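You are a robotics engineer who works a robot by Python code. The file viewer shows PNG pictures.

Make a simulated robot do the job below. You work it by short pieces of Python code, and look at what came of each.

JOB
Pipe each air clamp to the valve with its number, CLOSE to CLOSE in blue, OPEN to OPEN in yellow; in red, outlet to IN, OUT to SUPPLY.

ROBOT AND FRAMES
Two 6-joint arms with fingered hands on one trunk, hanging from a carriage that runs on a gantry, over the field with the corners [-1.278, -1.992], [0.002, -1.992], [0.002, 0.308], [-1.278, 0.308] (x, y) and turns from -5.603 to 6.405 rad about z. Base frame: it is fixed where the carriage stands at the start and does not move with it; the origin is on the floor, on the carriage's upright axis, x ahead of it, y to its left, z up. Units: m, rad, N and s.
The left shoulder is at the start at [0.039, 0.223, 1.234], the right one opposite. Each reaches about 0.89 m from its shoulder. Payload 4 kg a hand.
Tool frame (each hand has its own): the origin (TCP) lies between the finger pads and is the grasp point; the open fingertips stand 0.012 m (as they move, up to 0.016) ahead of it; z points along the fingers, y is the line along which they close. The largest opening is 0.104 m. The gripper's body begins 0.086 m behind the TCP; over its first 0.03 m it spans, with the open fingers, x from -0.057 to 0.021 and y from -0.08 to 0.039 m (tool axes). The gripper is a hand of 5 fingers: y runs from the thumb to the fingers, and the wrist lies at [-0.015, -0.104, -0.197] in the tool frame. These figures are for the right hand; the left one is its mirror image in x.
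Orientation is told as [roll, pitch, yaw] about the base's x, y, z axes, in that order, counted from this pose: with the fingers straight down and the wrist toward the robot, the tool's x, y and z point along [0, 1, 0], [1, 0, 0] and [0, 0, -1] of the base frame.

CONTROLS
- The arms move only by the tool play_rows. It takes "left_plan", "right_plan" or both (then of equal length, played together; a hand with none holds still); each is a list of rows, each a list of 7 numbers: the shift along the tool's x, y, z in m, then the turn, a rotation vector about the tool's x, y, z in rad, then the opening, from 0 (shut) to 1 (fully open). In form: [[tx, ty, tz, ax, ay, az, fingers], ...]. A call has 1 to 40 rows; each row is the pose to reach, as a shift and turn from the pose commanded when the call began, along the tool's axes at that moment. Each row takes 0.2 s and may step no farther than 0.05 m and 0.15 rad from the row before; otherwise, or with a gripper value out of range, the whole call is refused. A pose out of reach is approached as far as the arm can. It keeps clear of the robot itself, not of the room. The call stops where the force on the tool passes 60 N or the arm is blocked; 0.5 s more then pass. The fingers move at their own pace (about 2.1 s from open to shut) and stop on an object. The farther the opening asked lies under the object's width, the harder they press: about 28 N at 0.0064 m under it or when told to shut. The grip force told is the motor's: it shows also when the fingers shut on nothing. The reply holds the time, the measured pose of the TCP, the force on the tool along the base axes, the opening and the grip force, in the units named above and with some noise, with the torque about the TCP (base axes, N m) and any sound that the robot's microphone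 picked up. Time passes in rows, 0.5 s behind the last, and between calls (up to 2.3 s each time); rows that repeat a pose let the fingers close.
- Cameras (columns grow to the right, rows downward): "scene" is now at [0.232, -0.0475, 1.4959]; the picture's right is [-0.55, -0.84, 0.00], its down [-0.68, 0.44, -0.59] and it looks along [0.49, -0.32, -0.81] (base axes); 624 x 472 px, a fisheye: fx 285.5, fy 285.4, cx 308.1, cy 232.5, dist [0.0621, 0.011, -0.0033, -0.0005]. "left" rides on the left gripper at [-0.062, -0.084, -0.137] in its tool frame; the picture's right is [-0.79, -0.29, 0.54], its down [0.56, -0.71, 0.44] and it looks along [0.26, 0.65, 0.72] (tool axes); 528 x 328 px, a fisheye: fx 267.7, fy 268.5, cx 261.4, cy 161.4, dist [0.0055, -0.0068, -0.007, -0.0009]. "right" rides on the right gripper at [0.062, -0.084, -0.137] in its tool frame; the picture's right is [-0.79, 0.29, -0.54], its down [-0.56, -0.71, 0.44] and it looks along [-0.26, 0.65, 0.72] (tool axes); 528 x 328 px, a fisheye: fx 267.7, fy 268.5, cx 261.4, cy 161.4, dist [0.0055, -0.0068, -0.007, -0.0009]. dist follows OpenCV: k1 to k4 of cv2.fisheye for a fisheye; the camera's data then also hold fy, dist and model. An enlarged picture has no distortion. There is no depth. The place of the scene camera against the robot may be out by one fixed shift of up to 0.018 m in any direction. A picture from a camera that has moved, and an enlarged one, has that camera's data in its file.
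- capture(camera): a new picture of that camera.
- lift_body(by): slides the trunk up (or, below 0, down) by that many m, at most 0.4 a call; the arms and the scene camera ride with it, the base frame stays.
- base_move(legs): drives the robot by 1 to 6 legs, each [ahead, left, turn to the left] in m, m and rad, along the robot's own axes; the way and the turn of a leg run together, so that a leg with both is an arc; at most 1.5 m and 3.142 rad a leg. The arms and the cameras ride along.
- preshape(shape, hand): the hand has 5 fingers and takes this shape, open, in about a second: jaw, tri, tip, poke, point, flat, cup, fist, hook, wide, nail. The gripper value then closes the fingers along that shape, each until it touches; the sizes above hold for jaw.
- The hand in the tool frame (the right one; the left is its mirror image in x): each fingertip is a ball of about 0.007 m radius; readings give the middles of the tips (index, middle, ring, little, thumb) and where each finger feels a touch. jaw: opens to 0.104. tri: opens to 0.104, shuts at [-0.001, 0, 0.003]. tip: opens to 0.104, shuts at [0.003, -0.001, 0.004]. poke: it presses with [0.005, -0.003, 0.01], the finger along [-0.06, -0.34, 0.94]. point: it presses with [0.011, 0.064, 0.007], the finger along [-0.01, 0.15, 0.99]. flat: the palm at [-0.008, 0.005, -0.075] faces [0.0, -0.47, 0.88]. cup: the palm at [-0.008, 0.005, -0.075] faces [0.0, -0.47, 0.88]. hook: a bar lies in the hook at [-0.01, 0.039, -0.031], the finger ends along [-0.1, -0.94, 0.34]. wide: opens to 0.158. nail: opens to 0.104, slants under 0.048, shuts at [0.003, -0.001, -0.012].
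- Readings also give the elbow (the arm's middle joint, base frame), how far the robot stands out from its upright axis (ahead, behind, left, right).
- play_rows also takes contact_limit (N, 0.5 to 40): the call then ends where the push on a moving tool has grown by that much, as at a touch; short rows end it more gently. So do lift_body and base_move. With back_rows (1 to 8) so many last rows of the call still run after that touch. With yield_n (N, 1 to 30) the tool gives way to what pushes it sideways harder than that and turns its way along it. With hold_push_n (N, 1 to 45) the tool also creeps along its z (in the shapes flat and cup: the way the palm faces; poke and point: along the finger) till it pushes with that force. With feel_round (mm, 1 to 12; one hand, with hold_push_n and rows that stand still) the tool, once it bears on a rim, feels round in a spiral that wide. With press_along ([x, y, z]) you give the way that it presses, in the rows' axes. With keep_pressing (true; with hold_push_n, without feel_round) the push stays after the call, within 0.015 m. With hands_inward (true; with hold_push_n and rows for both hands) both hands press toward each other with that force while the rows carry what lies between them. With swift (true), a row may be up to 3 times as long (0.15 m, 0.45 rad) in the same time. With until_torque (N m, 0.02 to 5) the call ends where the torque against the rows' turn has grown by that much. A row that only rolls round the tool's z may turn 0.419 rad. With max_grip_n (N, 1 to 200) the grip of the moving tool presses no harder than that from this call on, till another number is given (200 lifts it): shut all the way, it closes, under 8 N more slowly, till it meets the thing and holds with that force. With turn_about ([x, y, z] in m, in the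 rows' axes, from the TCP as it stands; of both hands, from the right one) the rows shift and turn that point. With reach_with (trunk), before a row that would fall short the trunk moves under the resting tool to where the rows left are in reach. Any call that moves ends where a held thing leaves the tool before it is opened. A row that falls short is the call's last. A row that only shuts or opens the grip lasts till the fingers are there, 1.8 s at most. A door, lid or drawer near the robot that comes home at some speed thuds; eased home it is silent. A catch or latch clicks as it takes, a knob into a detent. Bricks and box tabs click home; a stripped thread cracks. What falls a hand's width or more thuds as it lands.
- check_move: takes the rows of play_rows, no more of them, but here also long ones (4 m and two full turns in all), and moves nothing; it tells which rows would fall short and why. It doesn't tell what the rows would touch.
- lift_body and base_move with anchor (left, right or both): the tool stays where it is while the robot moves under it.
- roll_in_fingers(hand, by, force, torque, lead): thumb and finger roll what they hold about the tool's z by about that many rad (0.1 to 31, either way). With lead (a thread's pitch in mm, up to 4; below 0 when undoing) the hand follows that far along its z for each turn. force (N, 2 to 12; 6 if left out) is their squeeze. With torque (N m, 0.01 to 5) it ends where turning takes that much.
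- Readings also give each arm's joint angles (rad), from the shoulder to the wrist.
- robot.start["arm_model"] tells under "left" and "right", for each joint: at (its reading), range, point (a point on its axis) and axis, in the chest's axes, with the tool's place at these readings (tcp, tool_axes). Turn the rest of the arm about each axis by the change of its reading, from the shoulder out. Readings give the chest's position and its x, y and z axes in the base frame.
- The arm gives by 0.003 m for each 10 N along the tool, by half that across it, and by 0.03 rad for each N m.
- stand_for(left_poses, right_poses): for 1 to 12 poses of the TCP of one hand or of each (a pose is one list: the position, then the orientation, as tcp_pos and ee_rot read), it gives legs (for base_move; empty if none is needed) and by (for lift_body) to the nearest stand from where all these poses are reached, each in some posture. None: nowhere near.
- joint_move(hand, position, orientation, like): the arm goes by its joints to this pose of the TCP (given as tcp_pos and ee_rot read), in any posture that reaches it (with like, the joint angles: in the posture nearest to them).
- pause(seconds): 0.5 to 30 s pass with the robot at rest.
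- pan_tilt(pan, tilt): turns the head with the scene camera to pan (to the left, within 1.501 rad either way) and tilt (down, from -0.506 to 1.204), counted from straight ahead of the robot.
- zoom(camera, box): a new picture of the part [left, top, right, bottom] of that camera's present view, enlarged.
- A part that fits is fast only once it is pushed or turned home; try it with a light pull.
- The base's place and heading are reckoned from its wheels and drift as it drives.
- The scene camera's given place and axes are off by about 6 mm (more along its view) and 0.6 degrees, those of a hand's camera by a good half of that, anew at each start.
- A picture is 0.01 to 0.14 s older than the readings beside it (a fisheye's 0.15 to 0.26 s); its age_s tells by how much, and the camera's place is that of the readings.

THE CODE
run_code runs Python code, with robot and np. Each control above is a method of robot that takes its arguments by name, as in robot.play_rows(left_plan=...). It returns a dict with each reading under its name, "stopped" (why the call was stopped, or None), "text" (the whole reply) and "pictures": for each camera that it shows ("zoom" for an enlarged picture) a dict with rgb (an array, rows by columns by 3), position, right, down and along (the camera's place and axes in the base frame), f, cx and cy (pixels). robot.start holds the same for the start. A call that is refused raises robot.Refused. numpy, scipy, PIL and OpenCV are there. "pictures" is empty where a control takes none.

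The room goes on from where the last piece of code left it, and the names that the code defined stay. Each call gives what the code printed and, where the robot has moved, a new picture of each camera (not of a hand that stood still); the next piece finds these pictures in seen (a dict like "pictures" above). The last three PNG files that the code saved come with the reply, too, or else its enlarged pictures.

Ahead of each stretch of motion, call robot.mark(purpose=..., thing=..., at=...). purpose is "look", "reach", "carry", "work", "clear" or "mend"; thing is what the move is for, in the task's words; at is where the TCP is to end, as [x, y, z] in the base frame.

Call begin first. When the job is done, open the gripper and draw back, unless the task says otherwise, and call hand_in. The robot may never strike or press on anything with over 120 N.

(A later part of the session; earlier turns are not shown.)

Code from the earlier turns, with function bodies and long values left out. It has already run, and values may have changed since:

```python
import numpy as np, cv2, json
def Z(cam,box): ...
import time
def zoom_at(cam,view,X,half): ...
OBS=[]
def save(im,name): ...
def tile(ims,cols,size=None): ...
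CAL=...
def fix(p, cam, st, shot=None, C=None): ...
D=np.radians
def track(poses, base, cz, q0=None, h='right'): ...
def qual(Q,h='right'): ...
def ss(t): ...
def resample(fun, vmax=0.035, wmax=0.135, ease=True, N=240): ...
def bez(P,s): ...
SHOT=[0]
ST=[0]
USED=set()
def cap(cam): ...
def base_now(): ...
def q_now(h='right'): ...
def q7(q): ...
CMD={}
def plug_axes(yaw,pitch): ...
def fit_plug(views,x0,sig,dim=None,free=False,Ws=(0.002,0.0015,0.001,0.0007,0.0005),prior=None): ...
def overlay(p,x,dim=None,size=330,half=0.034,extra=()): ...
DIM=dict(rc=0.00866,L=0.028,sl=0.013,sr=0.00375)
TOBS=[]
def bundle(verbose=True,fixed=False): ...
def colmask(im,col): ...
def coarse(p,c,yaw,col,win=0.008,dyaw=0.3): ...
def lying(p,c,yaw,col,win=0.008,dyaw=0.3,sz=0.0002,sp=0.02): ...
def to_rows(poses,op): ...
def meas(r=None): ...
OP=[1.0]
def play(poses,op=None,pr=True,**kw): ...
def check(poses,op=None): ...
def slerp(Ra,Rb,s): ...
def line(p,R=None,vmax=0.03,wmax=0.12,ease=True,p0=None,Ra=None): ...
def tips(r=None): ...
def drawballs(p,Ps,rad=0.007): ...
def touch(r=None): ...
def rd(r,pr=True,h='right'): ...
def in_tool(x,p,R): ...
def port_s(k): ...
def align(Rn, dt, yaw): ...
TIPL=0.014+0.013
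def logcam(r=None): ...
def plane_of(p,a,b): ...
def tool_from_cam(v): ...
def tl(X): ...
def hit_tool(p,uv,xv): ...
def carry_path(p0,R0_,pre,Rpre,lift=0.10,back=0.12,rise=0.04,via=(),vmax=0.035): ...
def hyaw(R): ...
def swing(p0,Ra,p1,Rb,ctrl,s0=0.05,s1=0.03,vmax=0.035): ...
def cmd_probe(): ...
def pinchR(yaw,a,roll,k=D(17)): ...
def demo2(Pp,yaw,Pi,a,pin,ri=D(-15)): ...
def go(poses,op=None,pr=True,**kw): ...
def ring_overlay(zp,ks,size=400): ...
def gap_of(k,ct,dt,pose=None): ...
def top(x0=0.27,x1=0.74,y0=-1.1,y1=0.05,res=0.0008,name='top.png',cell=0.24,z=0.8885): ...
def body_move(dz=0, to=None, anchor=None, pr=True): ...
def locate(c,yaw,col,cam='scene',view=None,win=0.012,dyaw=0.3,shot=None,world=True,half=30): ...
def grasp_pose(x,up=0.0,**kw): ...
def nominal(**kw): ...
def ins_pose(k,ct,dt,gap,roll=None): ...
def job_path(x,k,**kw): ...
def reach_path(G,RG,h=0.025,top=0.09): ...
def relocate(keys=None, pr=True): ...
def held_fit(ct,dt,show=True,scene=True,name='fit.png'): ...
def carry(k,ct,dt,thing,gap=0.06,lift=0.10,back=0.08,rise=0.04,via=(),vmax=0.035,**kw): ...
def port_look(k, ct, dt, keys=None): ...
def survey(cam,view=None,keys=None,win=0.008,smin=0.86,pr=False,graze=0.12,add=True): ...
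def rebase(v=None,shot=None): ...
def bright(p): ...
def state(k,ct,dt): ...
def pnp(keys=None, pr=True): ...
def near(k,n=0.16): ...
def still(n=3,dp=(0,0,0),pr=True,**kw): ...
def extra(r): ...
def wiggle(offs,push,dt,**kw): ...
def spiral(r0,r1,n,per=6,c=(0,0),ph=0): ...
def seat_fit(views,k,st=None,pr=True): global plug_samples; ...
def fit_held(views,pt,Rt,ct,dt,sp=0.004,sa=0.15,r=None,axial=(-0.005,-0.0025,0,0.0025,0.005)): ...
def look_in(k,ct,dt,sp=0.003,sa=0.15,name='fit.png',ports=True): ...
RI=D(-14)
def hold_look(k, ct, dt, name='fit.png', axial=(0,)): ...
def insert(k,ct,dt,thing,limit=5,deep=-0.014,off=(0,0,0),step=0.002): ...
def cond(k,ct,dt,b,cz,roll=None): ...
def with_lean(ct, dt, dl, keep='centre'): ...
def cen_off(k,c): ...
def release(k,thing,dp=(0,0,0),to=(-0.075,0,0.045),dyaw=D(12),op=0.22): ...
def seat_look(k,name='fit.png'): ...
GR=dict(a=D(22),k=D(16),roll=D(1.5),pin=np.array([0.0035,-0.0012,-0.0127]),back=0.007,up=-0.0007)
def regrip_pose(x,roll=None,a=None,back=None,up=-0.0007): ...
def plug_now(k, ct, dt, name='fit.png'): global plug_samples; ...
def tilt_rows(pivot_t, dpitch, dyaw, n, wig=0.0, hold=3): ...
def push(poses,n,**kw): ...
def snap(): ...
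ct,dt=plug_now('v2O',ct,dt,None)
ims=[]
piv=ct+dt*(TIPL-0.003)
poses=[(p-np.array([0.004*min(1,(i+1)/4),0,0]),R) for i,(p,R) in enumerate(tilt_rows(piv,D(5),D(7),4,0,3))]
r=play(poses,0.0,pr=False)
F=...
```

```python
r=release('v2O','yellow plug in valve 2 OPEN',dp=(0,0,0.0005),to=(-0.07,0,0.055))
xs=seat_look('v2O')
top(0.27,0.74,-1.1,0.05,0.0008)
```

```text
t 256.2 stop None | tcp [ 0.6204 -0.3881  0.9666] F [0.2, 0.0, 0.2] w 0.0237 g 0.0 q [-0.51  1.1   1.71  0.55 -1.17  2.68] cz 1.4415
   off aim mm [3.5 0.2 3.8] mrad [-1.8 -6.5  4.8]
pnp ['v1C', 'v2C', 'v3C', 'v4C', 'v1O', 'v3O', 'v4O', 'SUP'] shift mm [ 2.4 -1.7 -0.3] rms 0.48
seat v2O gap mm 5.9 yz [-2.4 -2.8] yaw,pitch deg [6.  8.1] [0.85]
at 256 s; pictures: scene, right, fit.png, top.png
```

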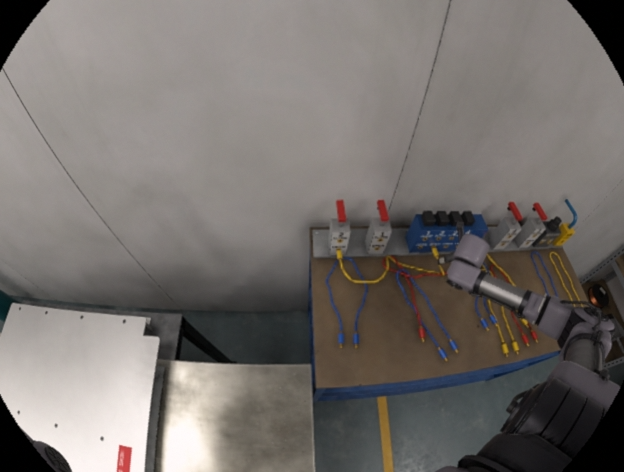

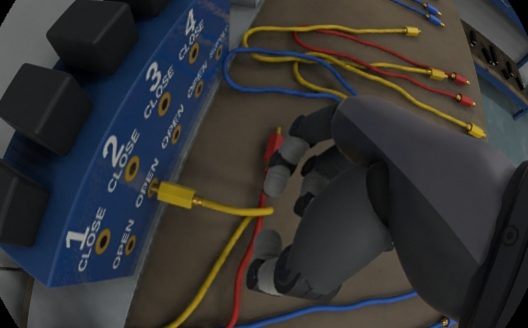

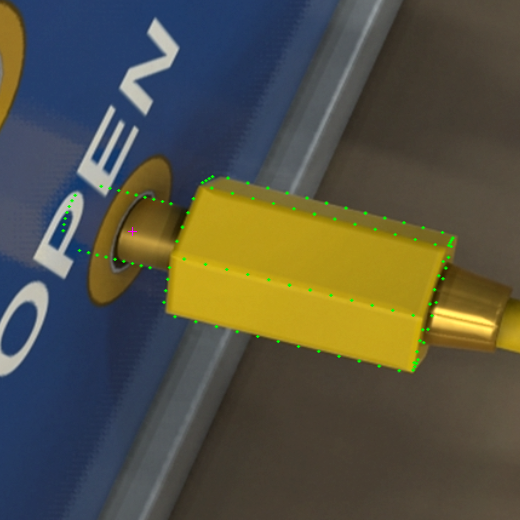

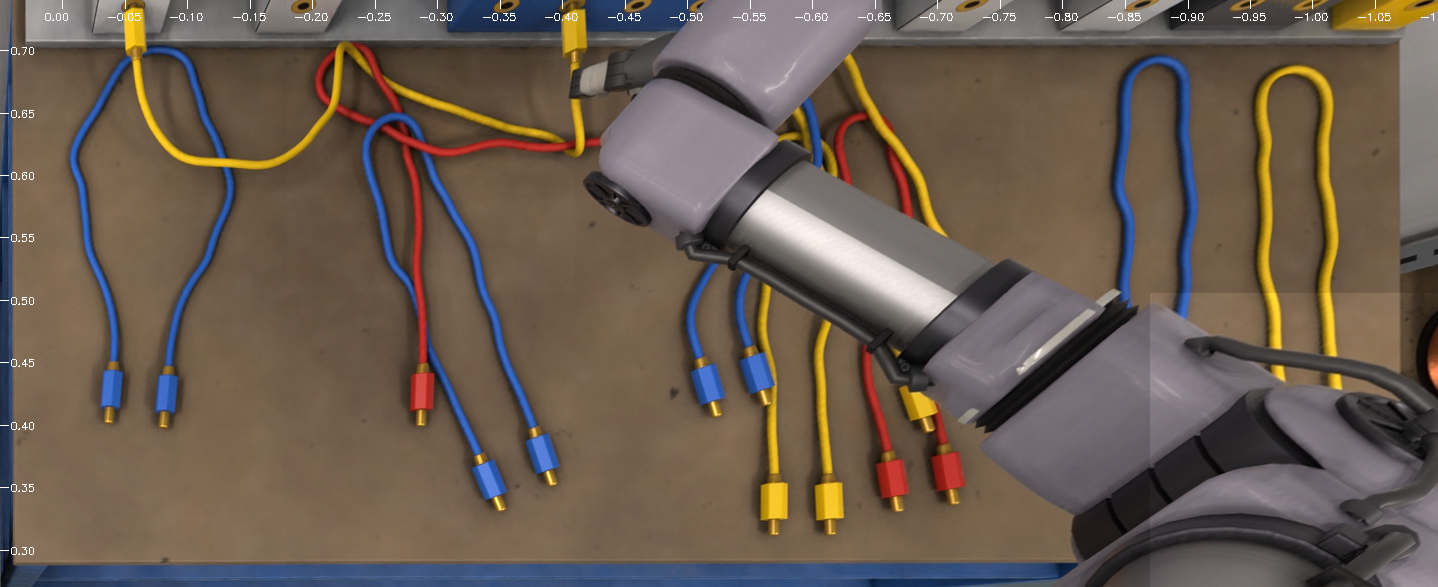

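```python
sh_r=SHOT[0];sS,vs,out=survey('scene',keys=['c2C','c1C','c1O','v1C','v1O','v2C','OUT','IN','AIR'])
t=time.time();bundle();print(time.time()-t)
for key,v in CAL['shot'].items():
    if key[0]=='right':
        o=[o for o in OBS+TOBS if o['cam']=='right' and o['shot']==key[1]]
        if o:print(key[1],'stand',o[0]['stand'],'n',len(o),np.round(np.c_[o[0]['p']['right'],o[0]['p']['down'],o[0]['p']['along']]@v[:3]*1000,1),np.round(v[3:]*1000,1))
X,yw=port_s('v2O');vr=cap('right');st=ST[0]
z=fix(zoom_at('right',fix(vr,'right',st,sh_r),X+[-0.015,0,0.0],40),'right',st,sh_r);zs=fix(zoom_at('scene',fix(vs,'scene',st,sS),X,20),'scene',st,sS)
a=seat_fit([z],'v2O');b_=seat_fit([zs],'v2O');c_=seat_fit([z,zs],'v2O')
save(np.hstack([overlay(bright(z),c_,size=600,half=0.03,extra=[X]),overlay(bright(zs),c_,size=600,half=0.03,extra=[X])]),'fit.png')
```

```text
rack [ 0.7114 -0.0002  0.9252  0.0499] sd [0.0007 0.0018 0.0009 0.0001] zt 0.8883 0.001
ys [-0.0512 -0.181  -0.3358 -0.3858 -0.4357 -0.4857 -0.5357 -0.6905 -0.8204 -0.9013 -0.9492 -1.0352]
scene [ 0.0006  0.0005 -0.0019  0.0062  0.0115 -0.0032] sd [0.0037 0.0037 0.005  0.0009 0.001  0.0014]
right [-0.0044 -0.0027  0.0013  0.0022  0.0017 -0.0012] sd [0.0005 0.0006 0.0008 0.0008 0.0008 0.0014]
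shift [-0.0055  0.0002  0.0019] sd [0.0041 0.0039 0.0047]
stand [ 0.     -0.0026  0.002 ]
rms [('s', 0, 0.31, 0.9), ('r', 0, 0.56, 1.0), ('l', 0, 0.51, 0.2), ('s', 1, 0.1, 0.3), ('r', 2, 0.19, 1.2), ('s', 6, 0.21, 0.5), ('r', 7, 0.43, 1.3), ('s', 8, 0.23, 0.4), ('s', 9, 0.21, 0.7), ('r', 10, 0.12, 1.5), ('r', 11, 0.47, 1.8), ('r', 12, 0.11, 1.0), ('r', 13, 0.57, 1.6), ('r', 14, 0.29, 0.6), ('s', 15, 0.28, 0.6), ('r', 16, 0.31, 1.7), ('r', 17, 0.39, 2.5), ('r', 18, 0.59, 6.9), ('s', 19, 0.1, 0.7), ('r', 4, 0.35, 0.7)]
10.413188695907593
0 stand 0 n 16 [0.  0.5 0. ] [-0.  -1.  -0.6]
2 stand 1 n 12 [-0.1 -0.4  0. ] [-1.2  0.2  0.3]
4 stand 1 n 3 [ 0.1 -0.2  0.4] [0.2 0.6 0.4]
7 stand 1 n 3 [ 0.4  0.5 -0.3] [ 0.4 -0.5 -1. ]
10 stand 2 n 8 [-0.8 -0.8 -0.2] [0.3 0.7 0.2]
11 stand 2 n 9 [0.2 1.  0.2] [0.2 0.  0.9]
12 stand 2 n 6 [-0.5  0.1 -0.1] [-0.   0.2 -0.1]
13 stand 2 n 8 [ 0.6 -0.3 -0.6] [ 1.6 -1.2 -0.9]
14 stand 2 n 2 [0.1 0.  0.3] [ 0.1 -0.1 -0.2]
16 stand 3 n 6 [-0.7 -0.  -0.7] [ 0.3  0.1 -1.1]
17 stand 3 n 7 [ 0.1 -0.3  1.5] [ 0.8  0.1 -1. ]
18 stand 3 n 8 [ 0.9 -0.2 -0.4] [-3.9  1.   6.9]
seat v2O gap mm 5.9 yz [-2.4 -2.7] yaw,pitch deg [6.  7.9] [0.86]
seat v2O gap mm 6.8 yz [-1.9 -1.2] yaw,pitch deg [5.4 3.4] [0.97]
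seat v2O gap mm 6.1 yz [-2.3 -2.2] yaw,pitch deg [5.7 6.5] [0.85 0.97]
at 256 s; pictures: fit.png
```

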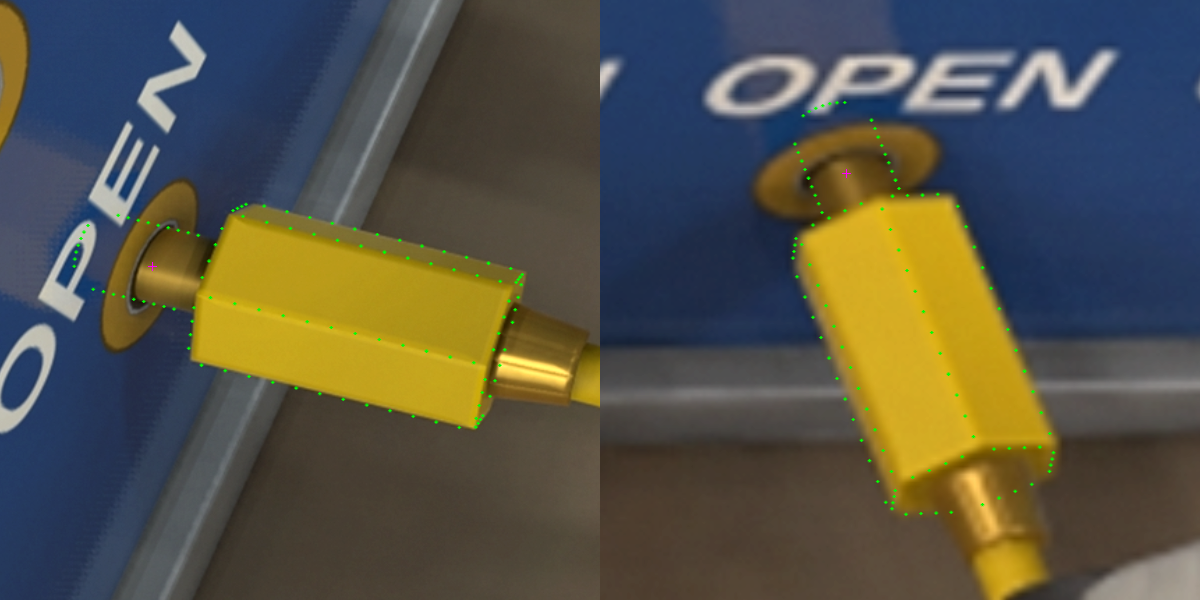

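```python
xs=c_.copy();rebase(vr,sh_r);GR['a']=D(24)
G,RG=regrip_pose(xs,up=-0.0012);robot.mark(purpose='mend',thing='yellow plug in valve 2 OPEN, try it with a pull',at=G.tolist())
pa=CMD['p'].copy();Ra=CMD['R'].copy();upv=RG@np.array([0,0,-1.]);upv=np.array([0,upv[1],upv[2]])
poses=resample(lambda s:(bez([pa,G+upv*0.045,G+upv*0.025,G],s),slerp(Ra,RG,ss(min(1,1.6*s)))),0.012,0.08)
b,cz=base_now();print(qual(track(poses,b,cz,q_now())))
r=go(poses,0.23);OP[0]=0.0;F=still(4);touch();ct,dt=in_tool(xs,G,RG);ims=[];snap()
d=plug_axes(xs[3],xs[4])[0]
for i in range(5):
    F=still(3,-d*0.003+[0,F[1]*0.0004,F[2]*0.0004]);snap()
    if F[0]<1.5*(i+1) and i>0:break
save(tile(ims,3),'fit.png')
```

```text
(np.float64(0.35), 0.07)
t 258.7 stop None | tcp [ 0.686  -0.3864  0.9083] F [0.3, 0.4, 0.5] w 0.0237 g 0.1 q [-0.04  0.74  1.25  0.29 -1.13  2.42] cz 1.4415
   off aim mm [-2.2  0.3 -0.2] mrad [0.3 6.3 6.8]
move [0. 0. 0.] mean F [0.63, -0.7, 0.25] grip 28.3 w 0.0086  []
   tips [[0.0073, 0.0089, -0.0134], [-0.0097, -0.0028, -0.0572], [0.0, -0.0137, -0.0135]] touch [[0.0054, 0.0048, -0.0116], None, None, None, [0.0008, -0.0091, -0.0141]]
move [-3.  -0.6 -0.2] mean F [4.78, -1.3, -0.07] grip 28.1 w 0.0086  []
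move [-3.  -0.8 -0.4] mean F [-0.07, 0.21, -0.23] grip 28.1 w 0.0082  []
at 263 s; pictures: scene, right, fit.png
```

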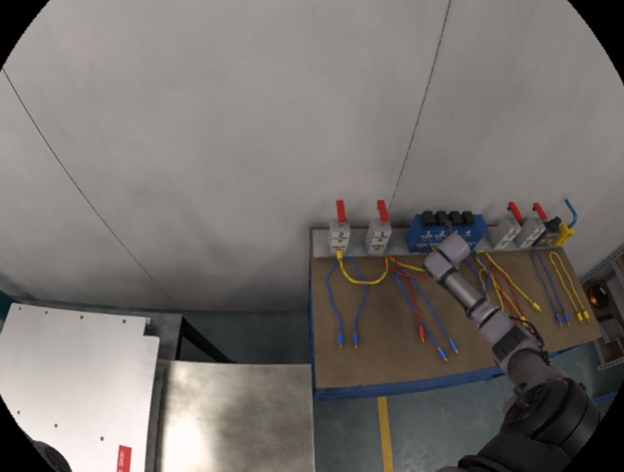

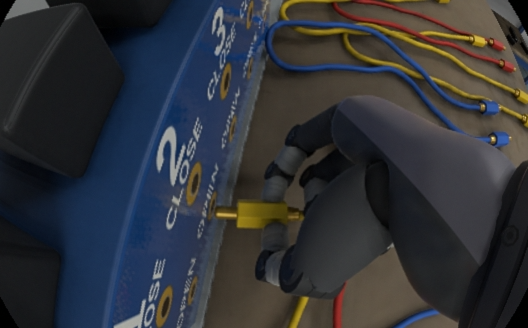

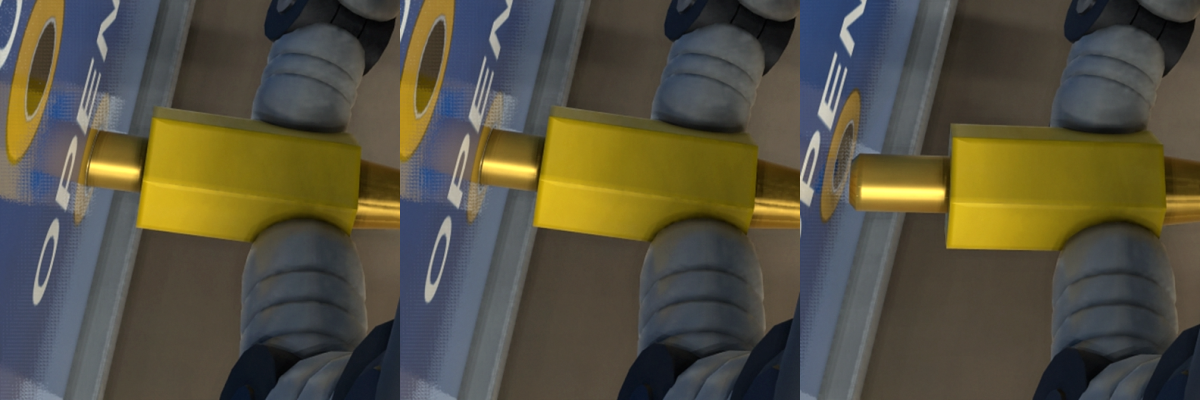

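```python
ct,dt=look_in('v2O',ct,dt,name='fit0.png')
p1,R1=ins_pose('v2O',ct,dt,0.016);pa=CMD['p'].copy();Ra=CMD['R'].copy()
robot.mark(purpose='mend',thing='yellow plug, lift it clear of valve 2 OPEN and press it home again',at=ins_pose('v2O',ct,dt,-0.013)[0].tolist())
r=go(resample(lambda s:(bez([pa,pa-[0.01,0,0],p1],s),slerp(Ra,R1,ss((s-0.2)/0.8))),0.005,0.04),0.0);touch();logcam()
USED.discard('v2O');ct,dt=look_in('v2O',ct,dt)
```

```text
pnp ['v2C', 'v1C', 'v3C', 'v1O', 'v4C', 'v3O', 'v4O', 'SUP'] shift mm [ 0.2  0.7 -0. ] rms 0.56
held [ 0.0088 -0.0043 -0.0098] [ 0.8333 -0.3059  0.4605] tip [ 0.0313 -0.0125  0.0026] inl 0.77 lean 27.4 skew 20.2 tip rel port [-1.6  2.7 -2.7] axis deg [10.6  3.7]
t 264.5 stop None | tcp [ 0.6653 -0.3837  0.9112] F [-0.1, 0.7, -0.8] w 0.0082 g 27.9 q [-0.04  0.72  1.3   0.3  -1.32  2.57] cz 1.4406
    right_touch: [[0.0047, 0.0046, -0.0137], -, -, -, [-0.0005, -0.0088, -0.014]]
   off aim mm [ 0.1  1.5 -0.9] mrad [ 0.8 -3.1  1.2]
   tips [[0.0073, 0.0089, -0.0134], [-0.0094, -0.0024, -0.0596], [-0.002, -0.013, -0.0144]] touch [[0.0047, 0.0046, -0.0137], None, None, None, [-0.0005, -0.0088, -0.014]]
pnp ['v2C', 'v1C', 'v3C', 'v2O', 'v1O', 'v4C', 'v3O', 'v4O'] shift mm [ 0.7 -0.3  1.4] rms 0.67
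held [ 0.0086 -0.0041 -0.0097] [ 0.8321 -0.3202  0.4529] tip [ 0.0311 -0.0128  0.0025] inl 0.72 lean 26.9 skew 21.0 tip rel port [-15.1   1.    0. ] axis deg [0.8 0.8]
at 265 s; pictures: scene, right, fit0.png, fit.png
```

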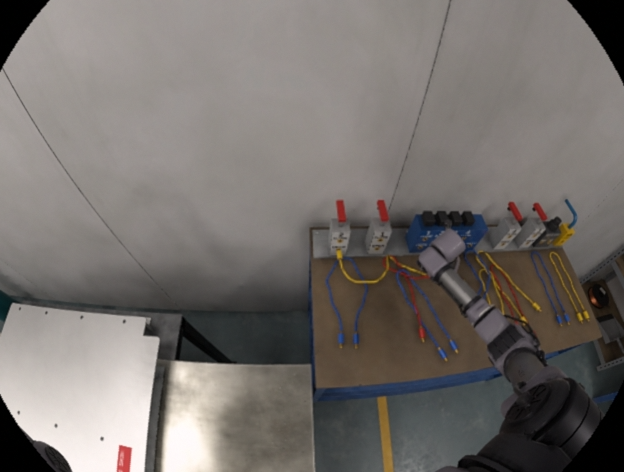

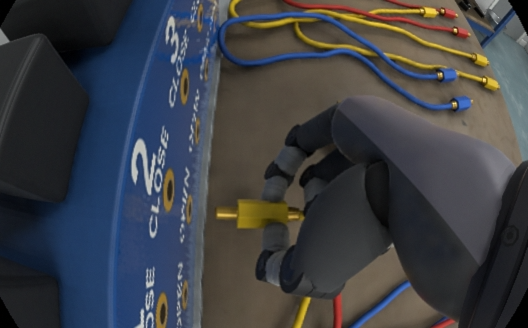

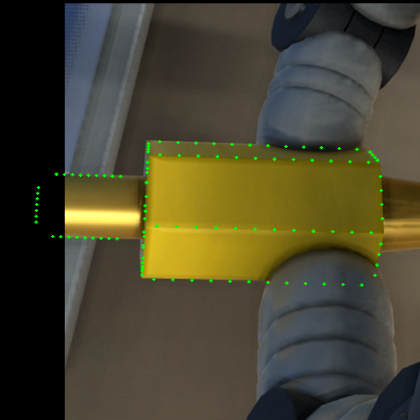

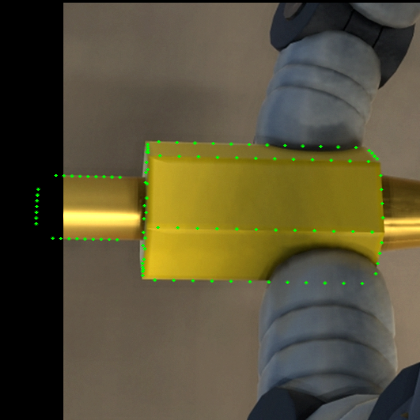

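```python
HB=[210,170,300,260]
sh=SHOT[0];vr=rebase(None,sh);pt,Rt=CMD['p'],CMD['R'];z=fix(Z('right',HB),'right',ST[0],sh);ims=[]
for dl in(-5,-2.5,0,2.5):
    c0,d0=with_lean(ct,dt,D(dl));c=pt+Rt@c0;d=Rt@d0;best=None
    for ro in(0,0.2,0.4,0.6,0.8):
        x,_,inl=fit_plug([z],np.r_[c,np.arctan2(d[1],d[0]),np.arcsin(d[2]),ro],np.r_[.002,.002,.002,.1,.05,.5],Ws=(0.001,0.0007,0.0005,0.0003,0.0002))
        if best is None or inl[0]>best[1]:best=(x,inl[0])
    c,d=in_tool(best[0],pt,Rt);print(dl,c,c+TIPL*d,'lean %.1f skew %.1f'%(np.degrees(np.arcsin(d[2])),np.degrees(np.arctan2(-d[1],d[0]))),round(best[1],2));ims.append(overlay(bright(z),best[0],size=700,half=0.024))
save(np.hstack([ims[0],ims[2]]),'fit.png')
```

```text
-5 [ 0.0085 -0.0039 -0.0095] [ 0.031  -0.0127  0.0025] lean 26.3 skew 21.4 0.88
-2.5 [ 0.0085 -0.004  -0.0096] [ 0.031  -0.0127  0.0025] lean 26.8 skew 21.2 0.89
0 [ 0.0085 -0.004  -0.0096] [ 0.031  -0.0127  0.0026] lean 26.7 skew 21.3 0.89
2.5 [ 0.0085 -0.004  -0.0096] [ 0.0309 -0.0126  0.0027] lean 27.0 skew 21.1 0.89
at 265 s; pictures: fit.png
```

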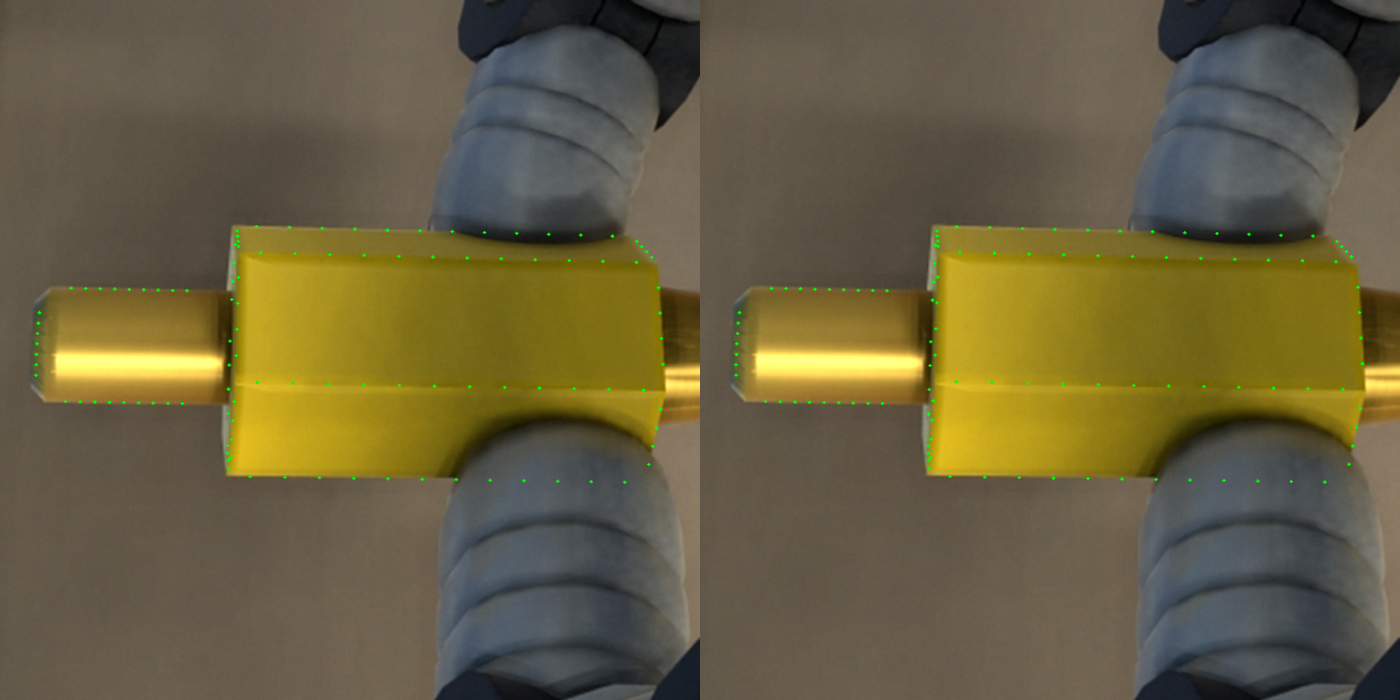

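```python
ct,dt=in_tool(best[0],pt,Rt);ct,dt=with_lean(ct,dt,D(-1.2));ims=[]
r=insert('v2O',ct,dt,'push the yellow plug into valve 2 OPEN',limit=3,step=0.001);snap();F=still(3);touch();snap();save(tile(ims,2),'fit.png')
```

```text
t 267.0 stop stopped in row 10 (right hand): the force on the tool changed by as much as was asked; the commanded pose now lies on the row's line, as far along as the tool got | tcp [ 0.6816 -0.3843  0.9114] F [-1.8, -0.3, -0.4] w 0.0082 g 28.5 q [ 0.07  0.7   1.19  0.28 -1.34  2.5 ] cz 1.4406
    right_touch: [[0.0047, 0.0048, -0.0134], -, -, -, [-0.0012, -0.0081, -0.0144]]
   tip rel port mm: reading [ 0.6  0.6 -1.2] camera [-0.1  0.5  0.9] torque [0.01, -0.03, -0.02]
move [0. 0. 0.] mean F [-2.48, -0.35, -0.52] grip 28.3 w 0.0082  []
   tips [[0.0072, 0.0076, -0.0126], [-0.0094, -0.0024, -0.0596], [-0.003, -0.0127, -0.0146]] touch [[0.0057, 0.005, -0.0127], None, None, None, [-0.001, -0.0082, -0.0145]]
at 268 s; pictures: scene, right, fit.png
```

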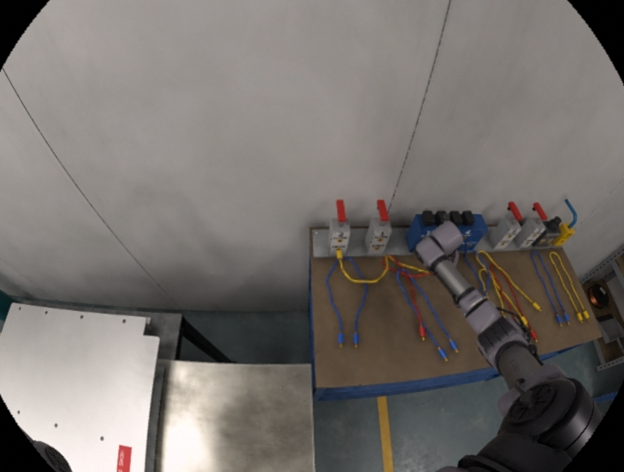

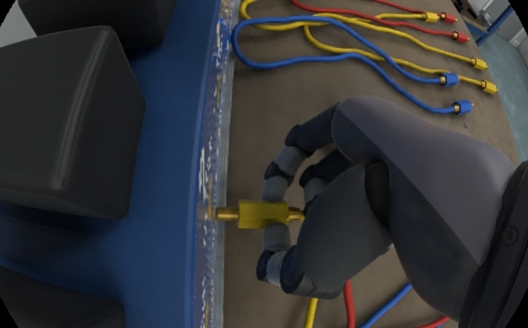

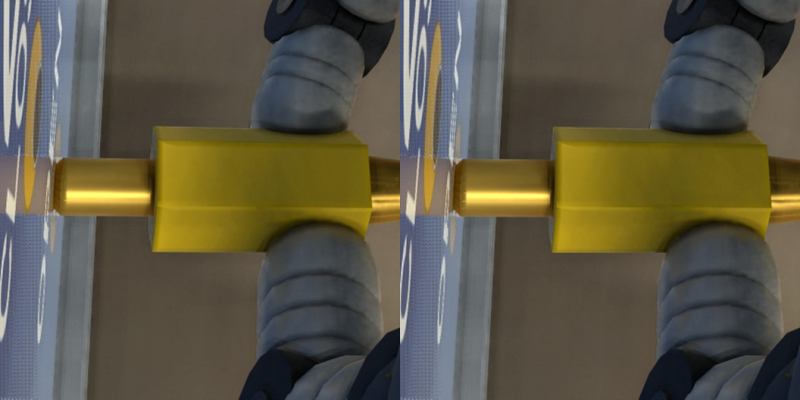

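```python
ims=[]
for i in range(3):
    F=still(3,[0.0015,0,0.0003]);snap();state('v2O',ct,dt)
save(tile(ims,3),'fit.png')
```

```text
move [1.5 0.  0.3] mean F [-3.83, -0.24, -0.54] grip 28.0 w 0.0082  []
   tip rel port mm: reading [ 0.6  0.3 -0.9] camera [-0.   0.2  1. ] torque [-0.01, -0.04, -0.01]
move [1.5 0.  0.3] mean F [-5.64, 0.28, -0.89] grip 28.1 w 0.0082  []
   tip rel port mm: reading [ 0.9  0.1 -1.3] camera [ 0.2 -1.5 -0.4] torque [0.0, -0.09, 0.01]
move [1.5 0.  0.3] mean F [-6.86, -0.94, -0.74] grip 28.0 w 0.0081  []
   tip rel port mm: reading [ 1.1  0.2 -1.1] camera [ 0.4 -1.2 -0.3] torque [0.01, -0.11, -0.02]
at 270 s; pictures: scene, fit.png
```

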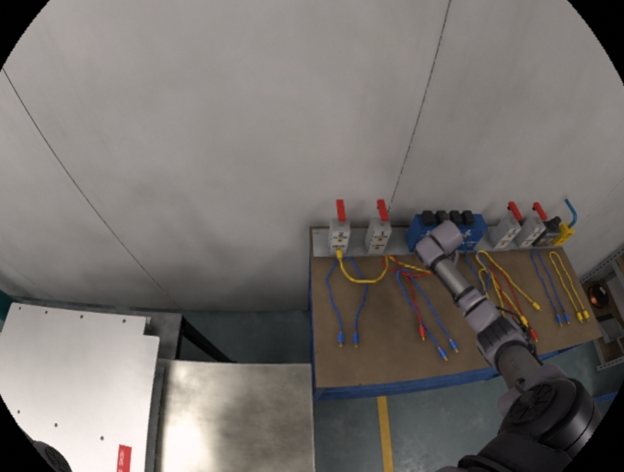

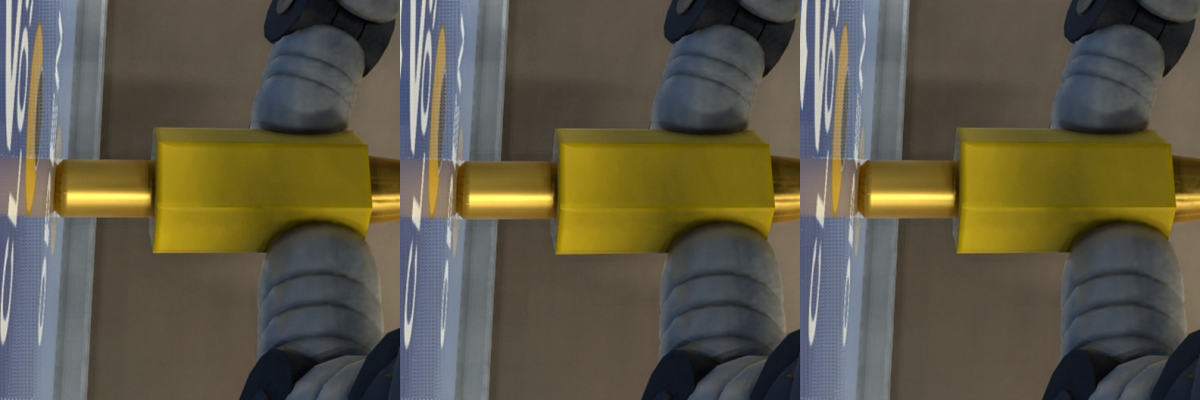

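```python
def tap(dy,dz,back,limit=3,fwd=0.017,step=0.001):
    pa=CMD['p'].copy();Rn=CMD['R'].copy();n=max(2,int(np.ceil(back/0.003)))
    play([(pa+[-back*(i+1)/n,0,0],Rn) for i in range(n)]+[(pa+[-back,dy,dz],Rn)],0.0,pr=False)
    pa=CMD['p'].copy();r=play([(pa+[a,0,0],Rn) for a in np.arange(step,fwd,step)],0.0,pr=False,contact_limit=limit)
    print('tap',dy,dz,'t',r['time'],(r['stopped'] or '')[:18],'F',r['right_ft_force'],extra(r));return r
ims=[];r=tap(0,-0.0021,0.009);state('v2O',ct,dt);snap();save(tile(ims,1),'fit.png')
```

```text
tap 0 -0.0021 t 273.5 stopped in row 11  F [-0.3, -1.2, -1.9] []
   tip rel port mm: reading [ 3.6 -1.7 -1.7] camera [ 4.7 -0.9 -0.7] torque [0.01, 0.01, -0.04]
at 274 s; pictures: scene, fit.png
```

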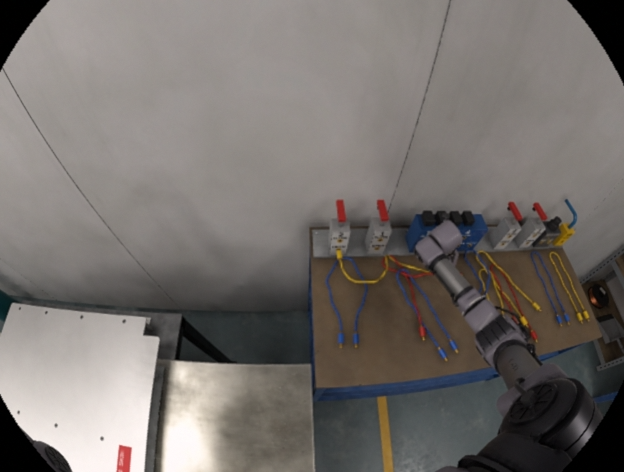

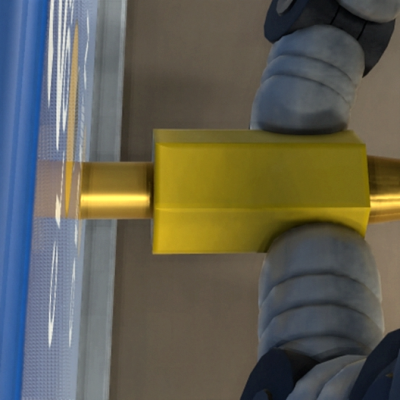

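```python
ims=[]
F=still(4);snap()
F=still(3,[-0.002,0,0]);snap();state('v2O',ct,dt)
F=still(3,[0.002,F[1]*0.0008,F[2]*0.0008]);snap();state('v2O',ct,dt)
save(tile(ims,3),'fit.png')
```

```text
move [0. 0. 0.] mean F [-0.18, -0.94, -1.64] grip 27.5 w 0.0079  []
move [-2.  0.  0.] mean F [-1.14, -0.46, -1.15] grip 28.0 w 0.0079  []
   tip rel port mm: reading [ 1.5 -1.3 -1.4] camera [ 1.5 -0.6 -2. ] torque [0.0, 0.02, -0.03]
move [ 2.  -0.4 -0.9] mean F [-1.92, -0.09, -1.41] grip 28.4 w 0.0079  []
   tip rel port mm: reading [ 3.2 -1.7 -1.6] camera [ 3.7 -2.1 -0.6] torque [-0.01, 0.01, -0.02]
at 276 s; pictures: scene, fit.png
```

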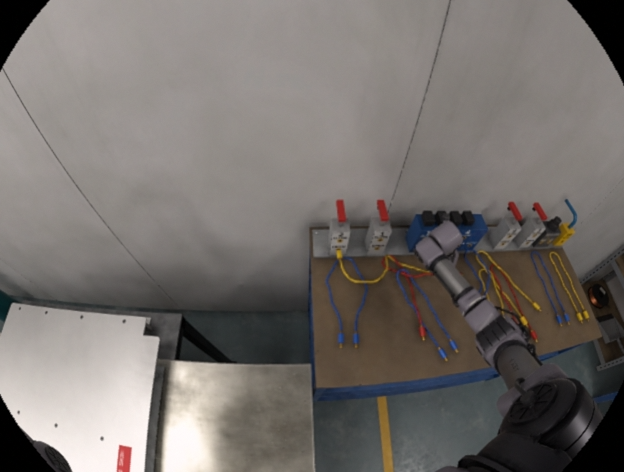

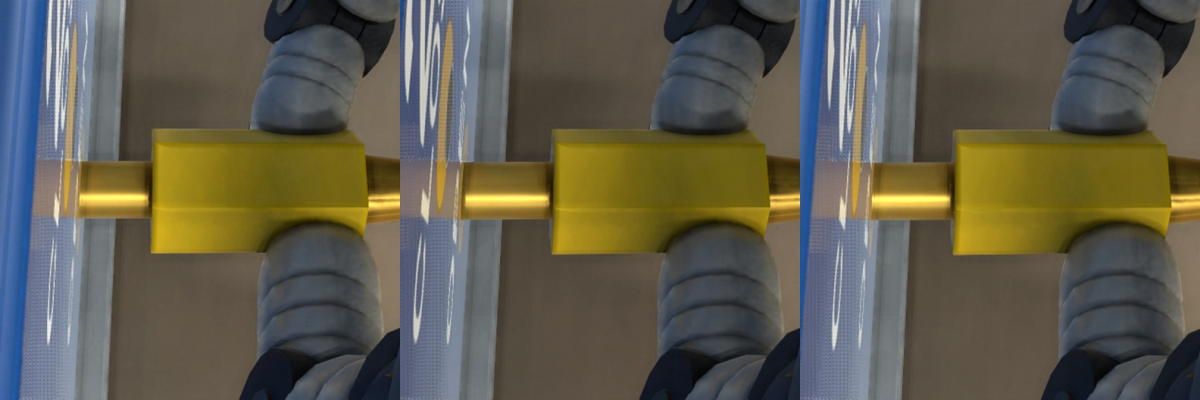

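```python
ims=[]
F=still(3,[0,-0.0003,-0.0016]);snap();state('v2O',ct,dt)
for i in range(3):
    F=still(3,[0.003,F[1]*0.0008,F[2]*0.0008]);snap();state('v2O',ct,dt)
    if F[0]<-7:break
save(tile(ims,4),'fit.png')
```

```text
move [ 0.  -0.3 -1.6] mean F [-2.21, -0.08, 0.2] grip 27.7 w 0.0078  []
   tip rel port mm: reading [ 2.5 -0.5 -2.9] camera [ 2.9 -1.1 -3.9] torque [-0.02, -0.05, 0.03]
move [ 3.  -0.1  0.2] mean F [-4.92, -0.06, -0.17] grip 27.7 w 0.0078  []
   tip rel port mm: reading [ 5.6 -1.9 -3.6] camera [ 5.9 -0.7 -4.1] torque [-0.01, -0.08, -0.05]
move [ 3.  -0.  -0.1] mean F [-5.89, 0.36, 0.55] grip 28.1 w 0.0078  []
   tip rel port mm: reading [ 7.  -1.7 -4. ] camera [ 7.1 -2.3 -4. ] torque [-0.03, -0.13, -0.02]
move [3.  0.3 0.4] mean F [-10.17, -0.73, 1.15] grip 27.9 w 0.0079  []
   tip rel port mm: reading [ 8.  -2.  -4.5] camera [ 8.6 -0.5 -4.3] torque [0.01, -0.15, -0.05]
at 280 s; pictures: scene, right, fit.png
```

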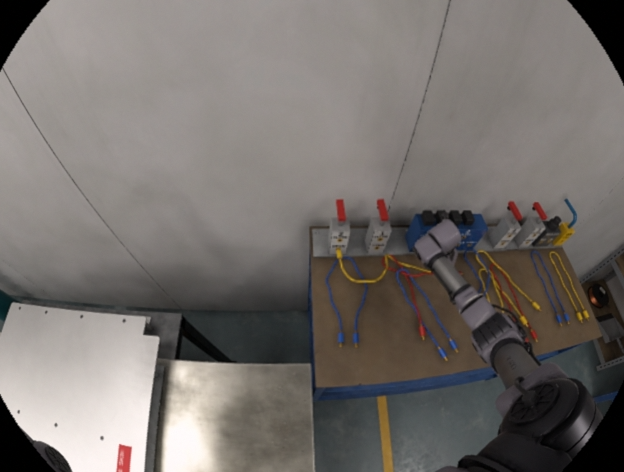

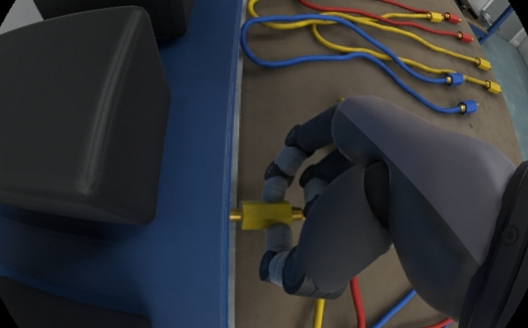

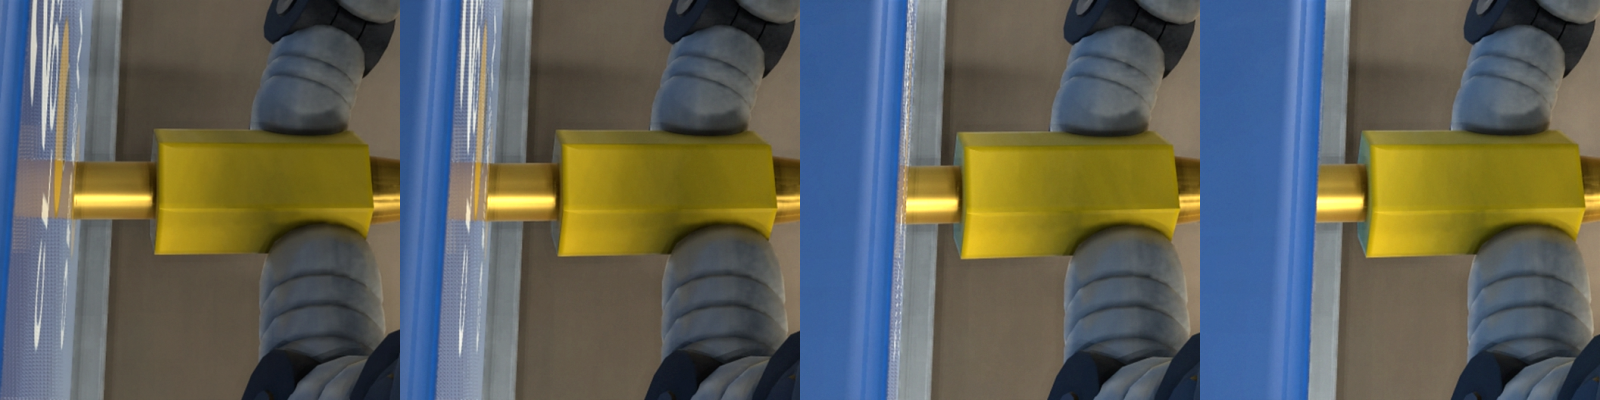

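```python
import inspect
print(CMD['p'],meas()[0],ct,dt,OP,USED,GR,RI,TIPL)
v=cap('right');save(v['rgb'],'r.png');s=cap('scene');save(s['rgb'],'s.png')
```

```text
[ 0.6936 -0.387   0.9088] [ 0.689  -0.3868  0.9082] [ 0.0085 -0.004  -0.0096] [ 0.8395 -0.3245  0.4358] [0.0] {'c2O'} {'a': np.float64(0.4188790204786391), 'k': np.float64(0.2792526803190927), 'roll': np.float64(0.026179938779914945), 'pin': array([ 0.0035, -0.0012, -0.0127]), 'back': 0.007, 'up': -0.0007} -0.24434609527920614 0.027
at 280 s; pictures: r.png, s.png
```

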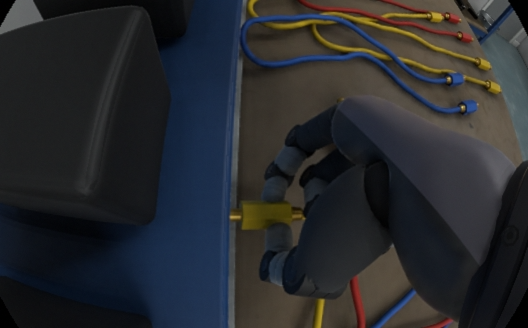

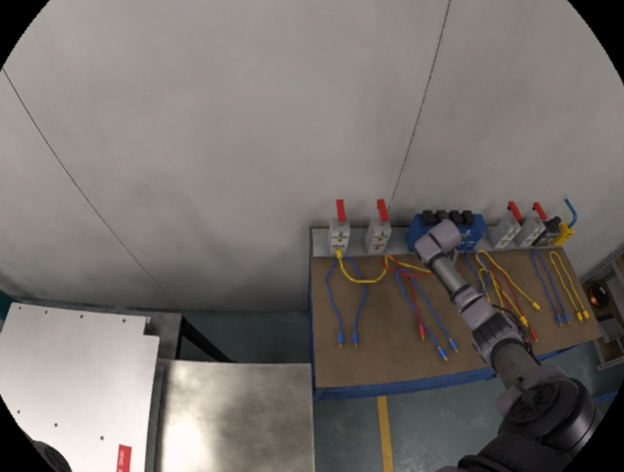

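```python
ims=[];snap()
robot.mark(purpose='work',thing='yellow plug in valve 2 OPEN: light pull',at=(CMD['p']+[-0.01,0,0]).tolist())
F=still(3,(-0.008,0,-0.001));snap()
if F[0]<2:
    F=still(3,(-min(0.003,0.0008*(2.8-F[0])),0,0));snap()
save(np.hstack(ims),'a.png')
```

```text
move [-8.  0. -1.] mean F [2.81, -1.1, -1.05] grip 28.5 w 0.0075  []
at 281 s; pictures: scene, a.png
```

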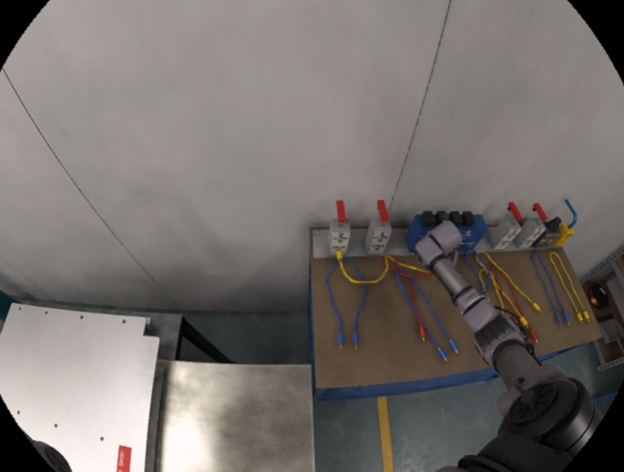

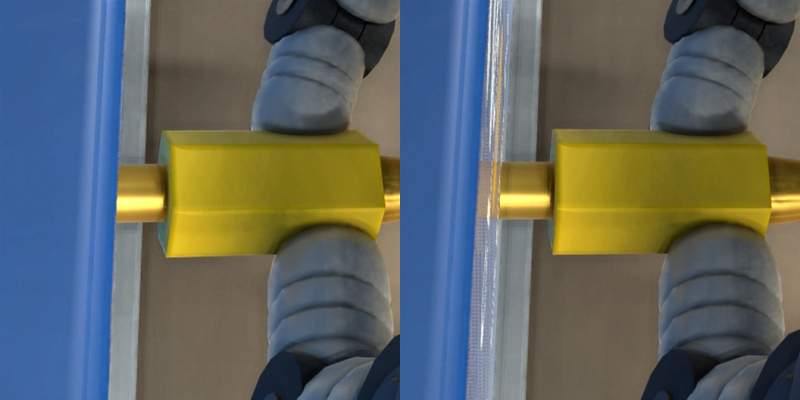

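```python
r=release('v2O','yellow plug in valve 2 OPEN',dp=(0.002,0,0.0005))
xs=seat_look('v2O','fit.png')
top(0.27,0.74,-1.1,0.05,res=0.0009,name='top.png')
```

```text
t 283.6 stop None | tcp [ 0.6135 -0.3862  0.9545] F [0.3, -0.7, -0.9] w 0.0234 g 0.1 q [-0.44  1.02  1.69  0.52 -1.25  2.7 ] cz 1.4396
   off aim mm [0.9 0.8 1.2] mrad [-1.3 -1.7  2.9]
pnp ['v1C', 'v2C', 'v3C', 'v4C', 'v1O', 'v3O', 'v4O', 'SUP'] shift mm [-0.5 -0.7  1.1] rms 0.2
seat v2O gap mm 6.7 yz [-0.9 -1.4] yaw,pitch deg [2.1 3.9] [0.72]
at 284 s; pictures: scene, right, fit.png, top.png
```

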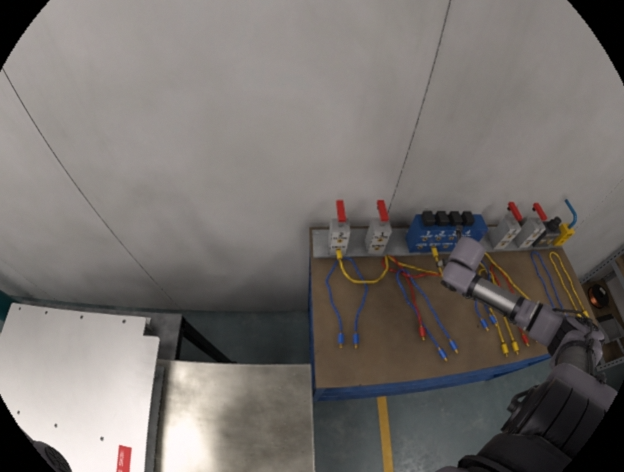

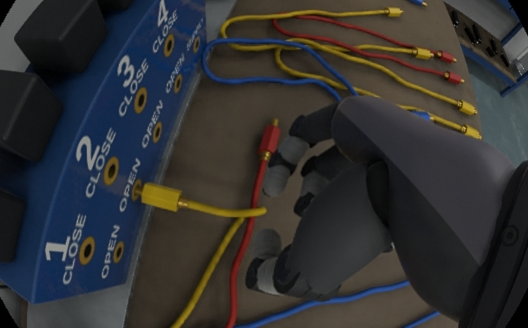

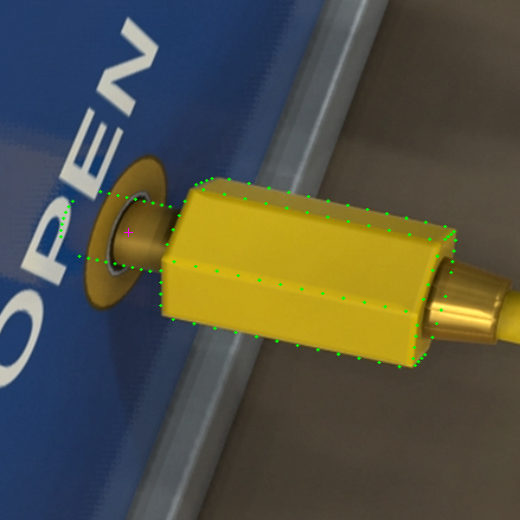

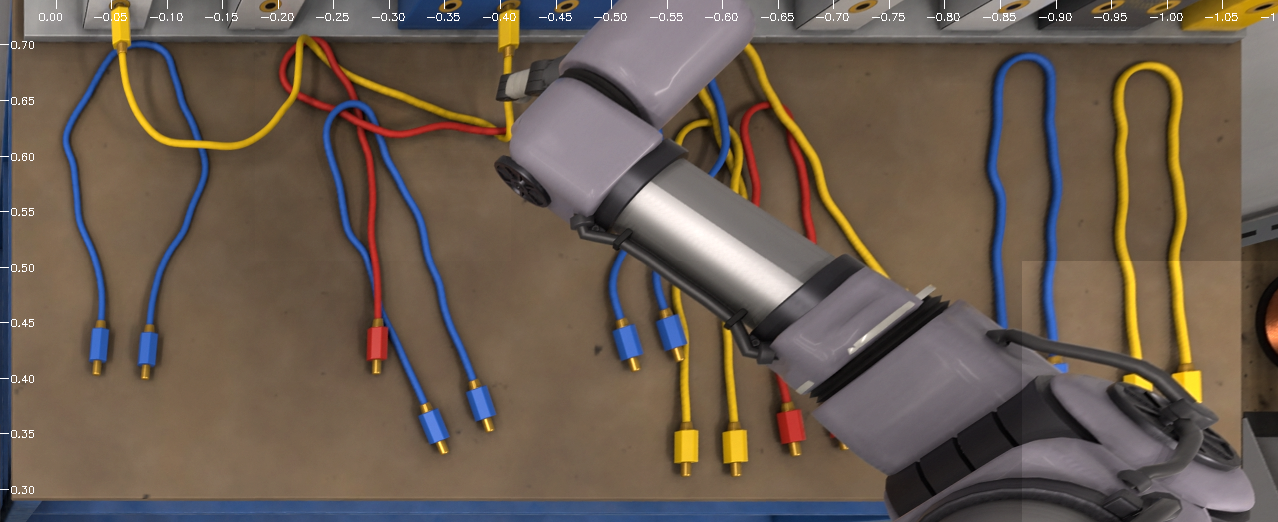

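```python
st=ST[0];vs=fix(cap('scene'),'scene',st);ims=[]
for k in('c2O','v2O'):
    X,yw=port_s(k);z=fix(zoom_at('scene',vs,X+[-0.018,0,0],16),'scene',st);xs=seat_fit([z],k);ims.append(overlay(bright(z),xs,size=480,half=0.03,extra=[X]))
    if k=='v2O':
        sh,vr=pnp(near(k));z2=fix(zoom_at('right',fix(vr,'right',st,sh),X+[-0.015,0,0.0],40),'right',st,sh);xs=seat_fit([z,z2],k)
save(np.hstack(ims),'a.png')
z=zoom_at('right',fix(vr,'right',st,sh),X+[-0.004,0,0.0],18);save(cv2.resize(np.clip(bright(z)['rgb']*1.3,0,255).astype(np.uint8),(700,700),interpolation=cv2.INTER_CUBIC),'b.png')
print(DIM)
```

```text
seat c2O gap mm 5.2 yz [-1.3 -0.4] yaw,pitch deg [3.6 1.2] [0.98]
seat v2O gap mm 6.9 yz [-0.8 -1.3] yaw,pitch deg [2.7 3.4] [0.95]
pnp ['v1C', 'v2C', 'v3C', 'v4C', 'v1O', 'v3O', 'v4O', 'SUP'] shift mm [-0.5 -0.7  1.1] rms 0.2
seat v2O gap mm 6.6 yz [-0.9 -1.5] yaw,pitch deg [2.3 4.5] [0.97 0.76]
{'rc': 0.00866, 'L': 0.028, 'sl': 0.013, 'sr': 0.00375}
at 284 s; pictures: a.png, b.png
```

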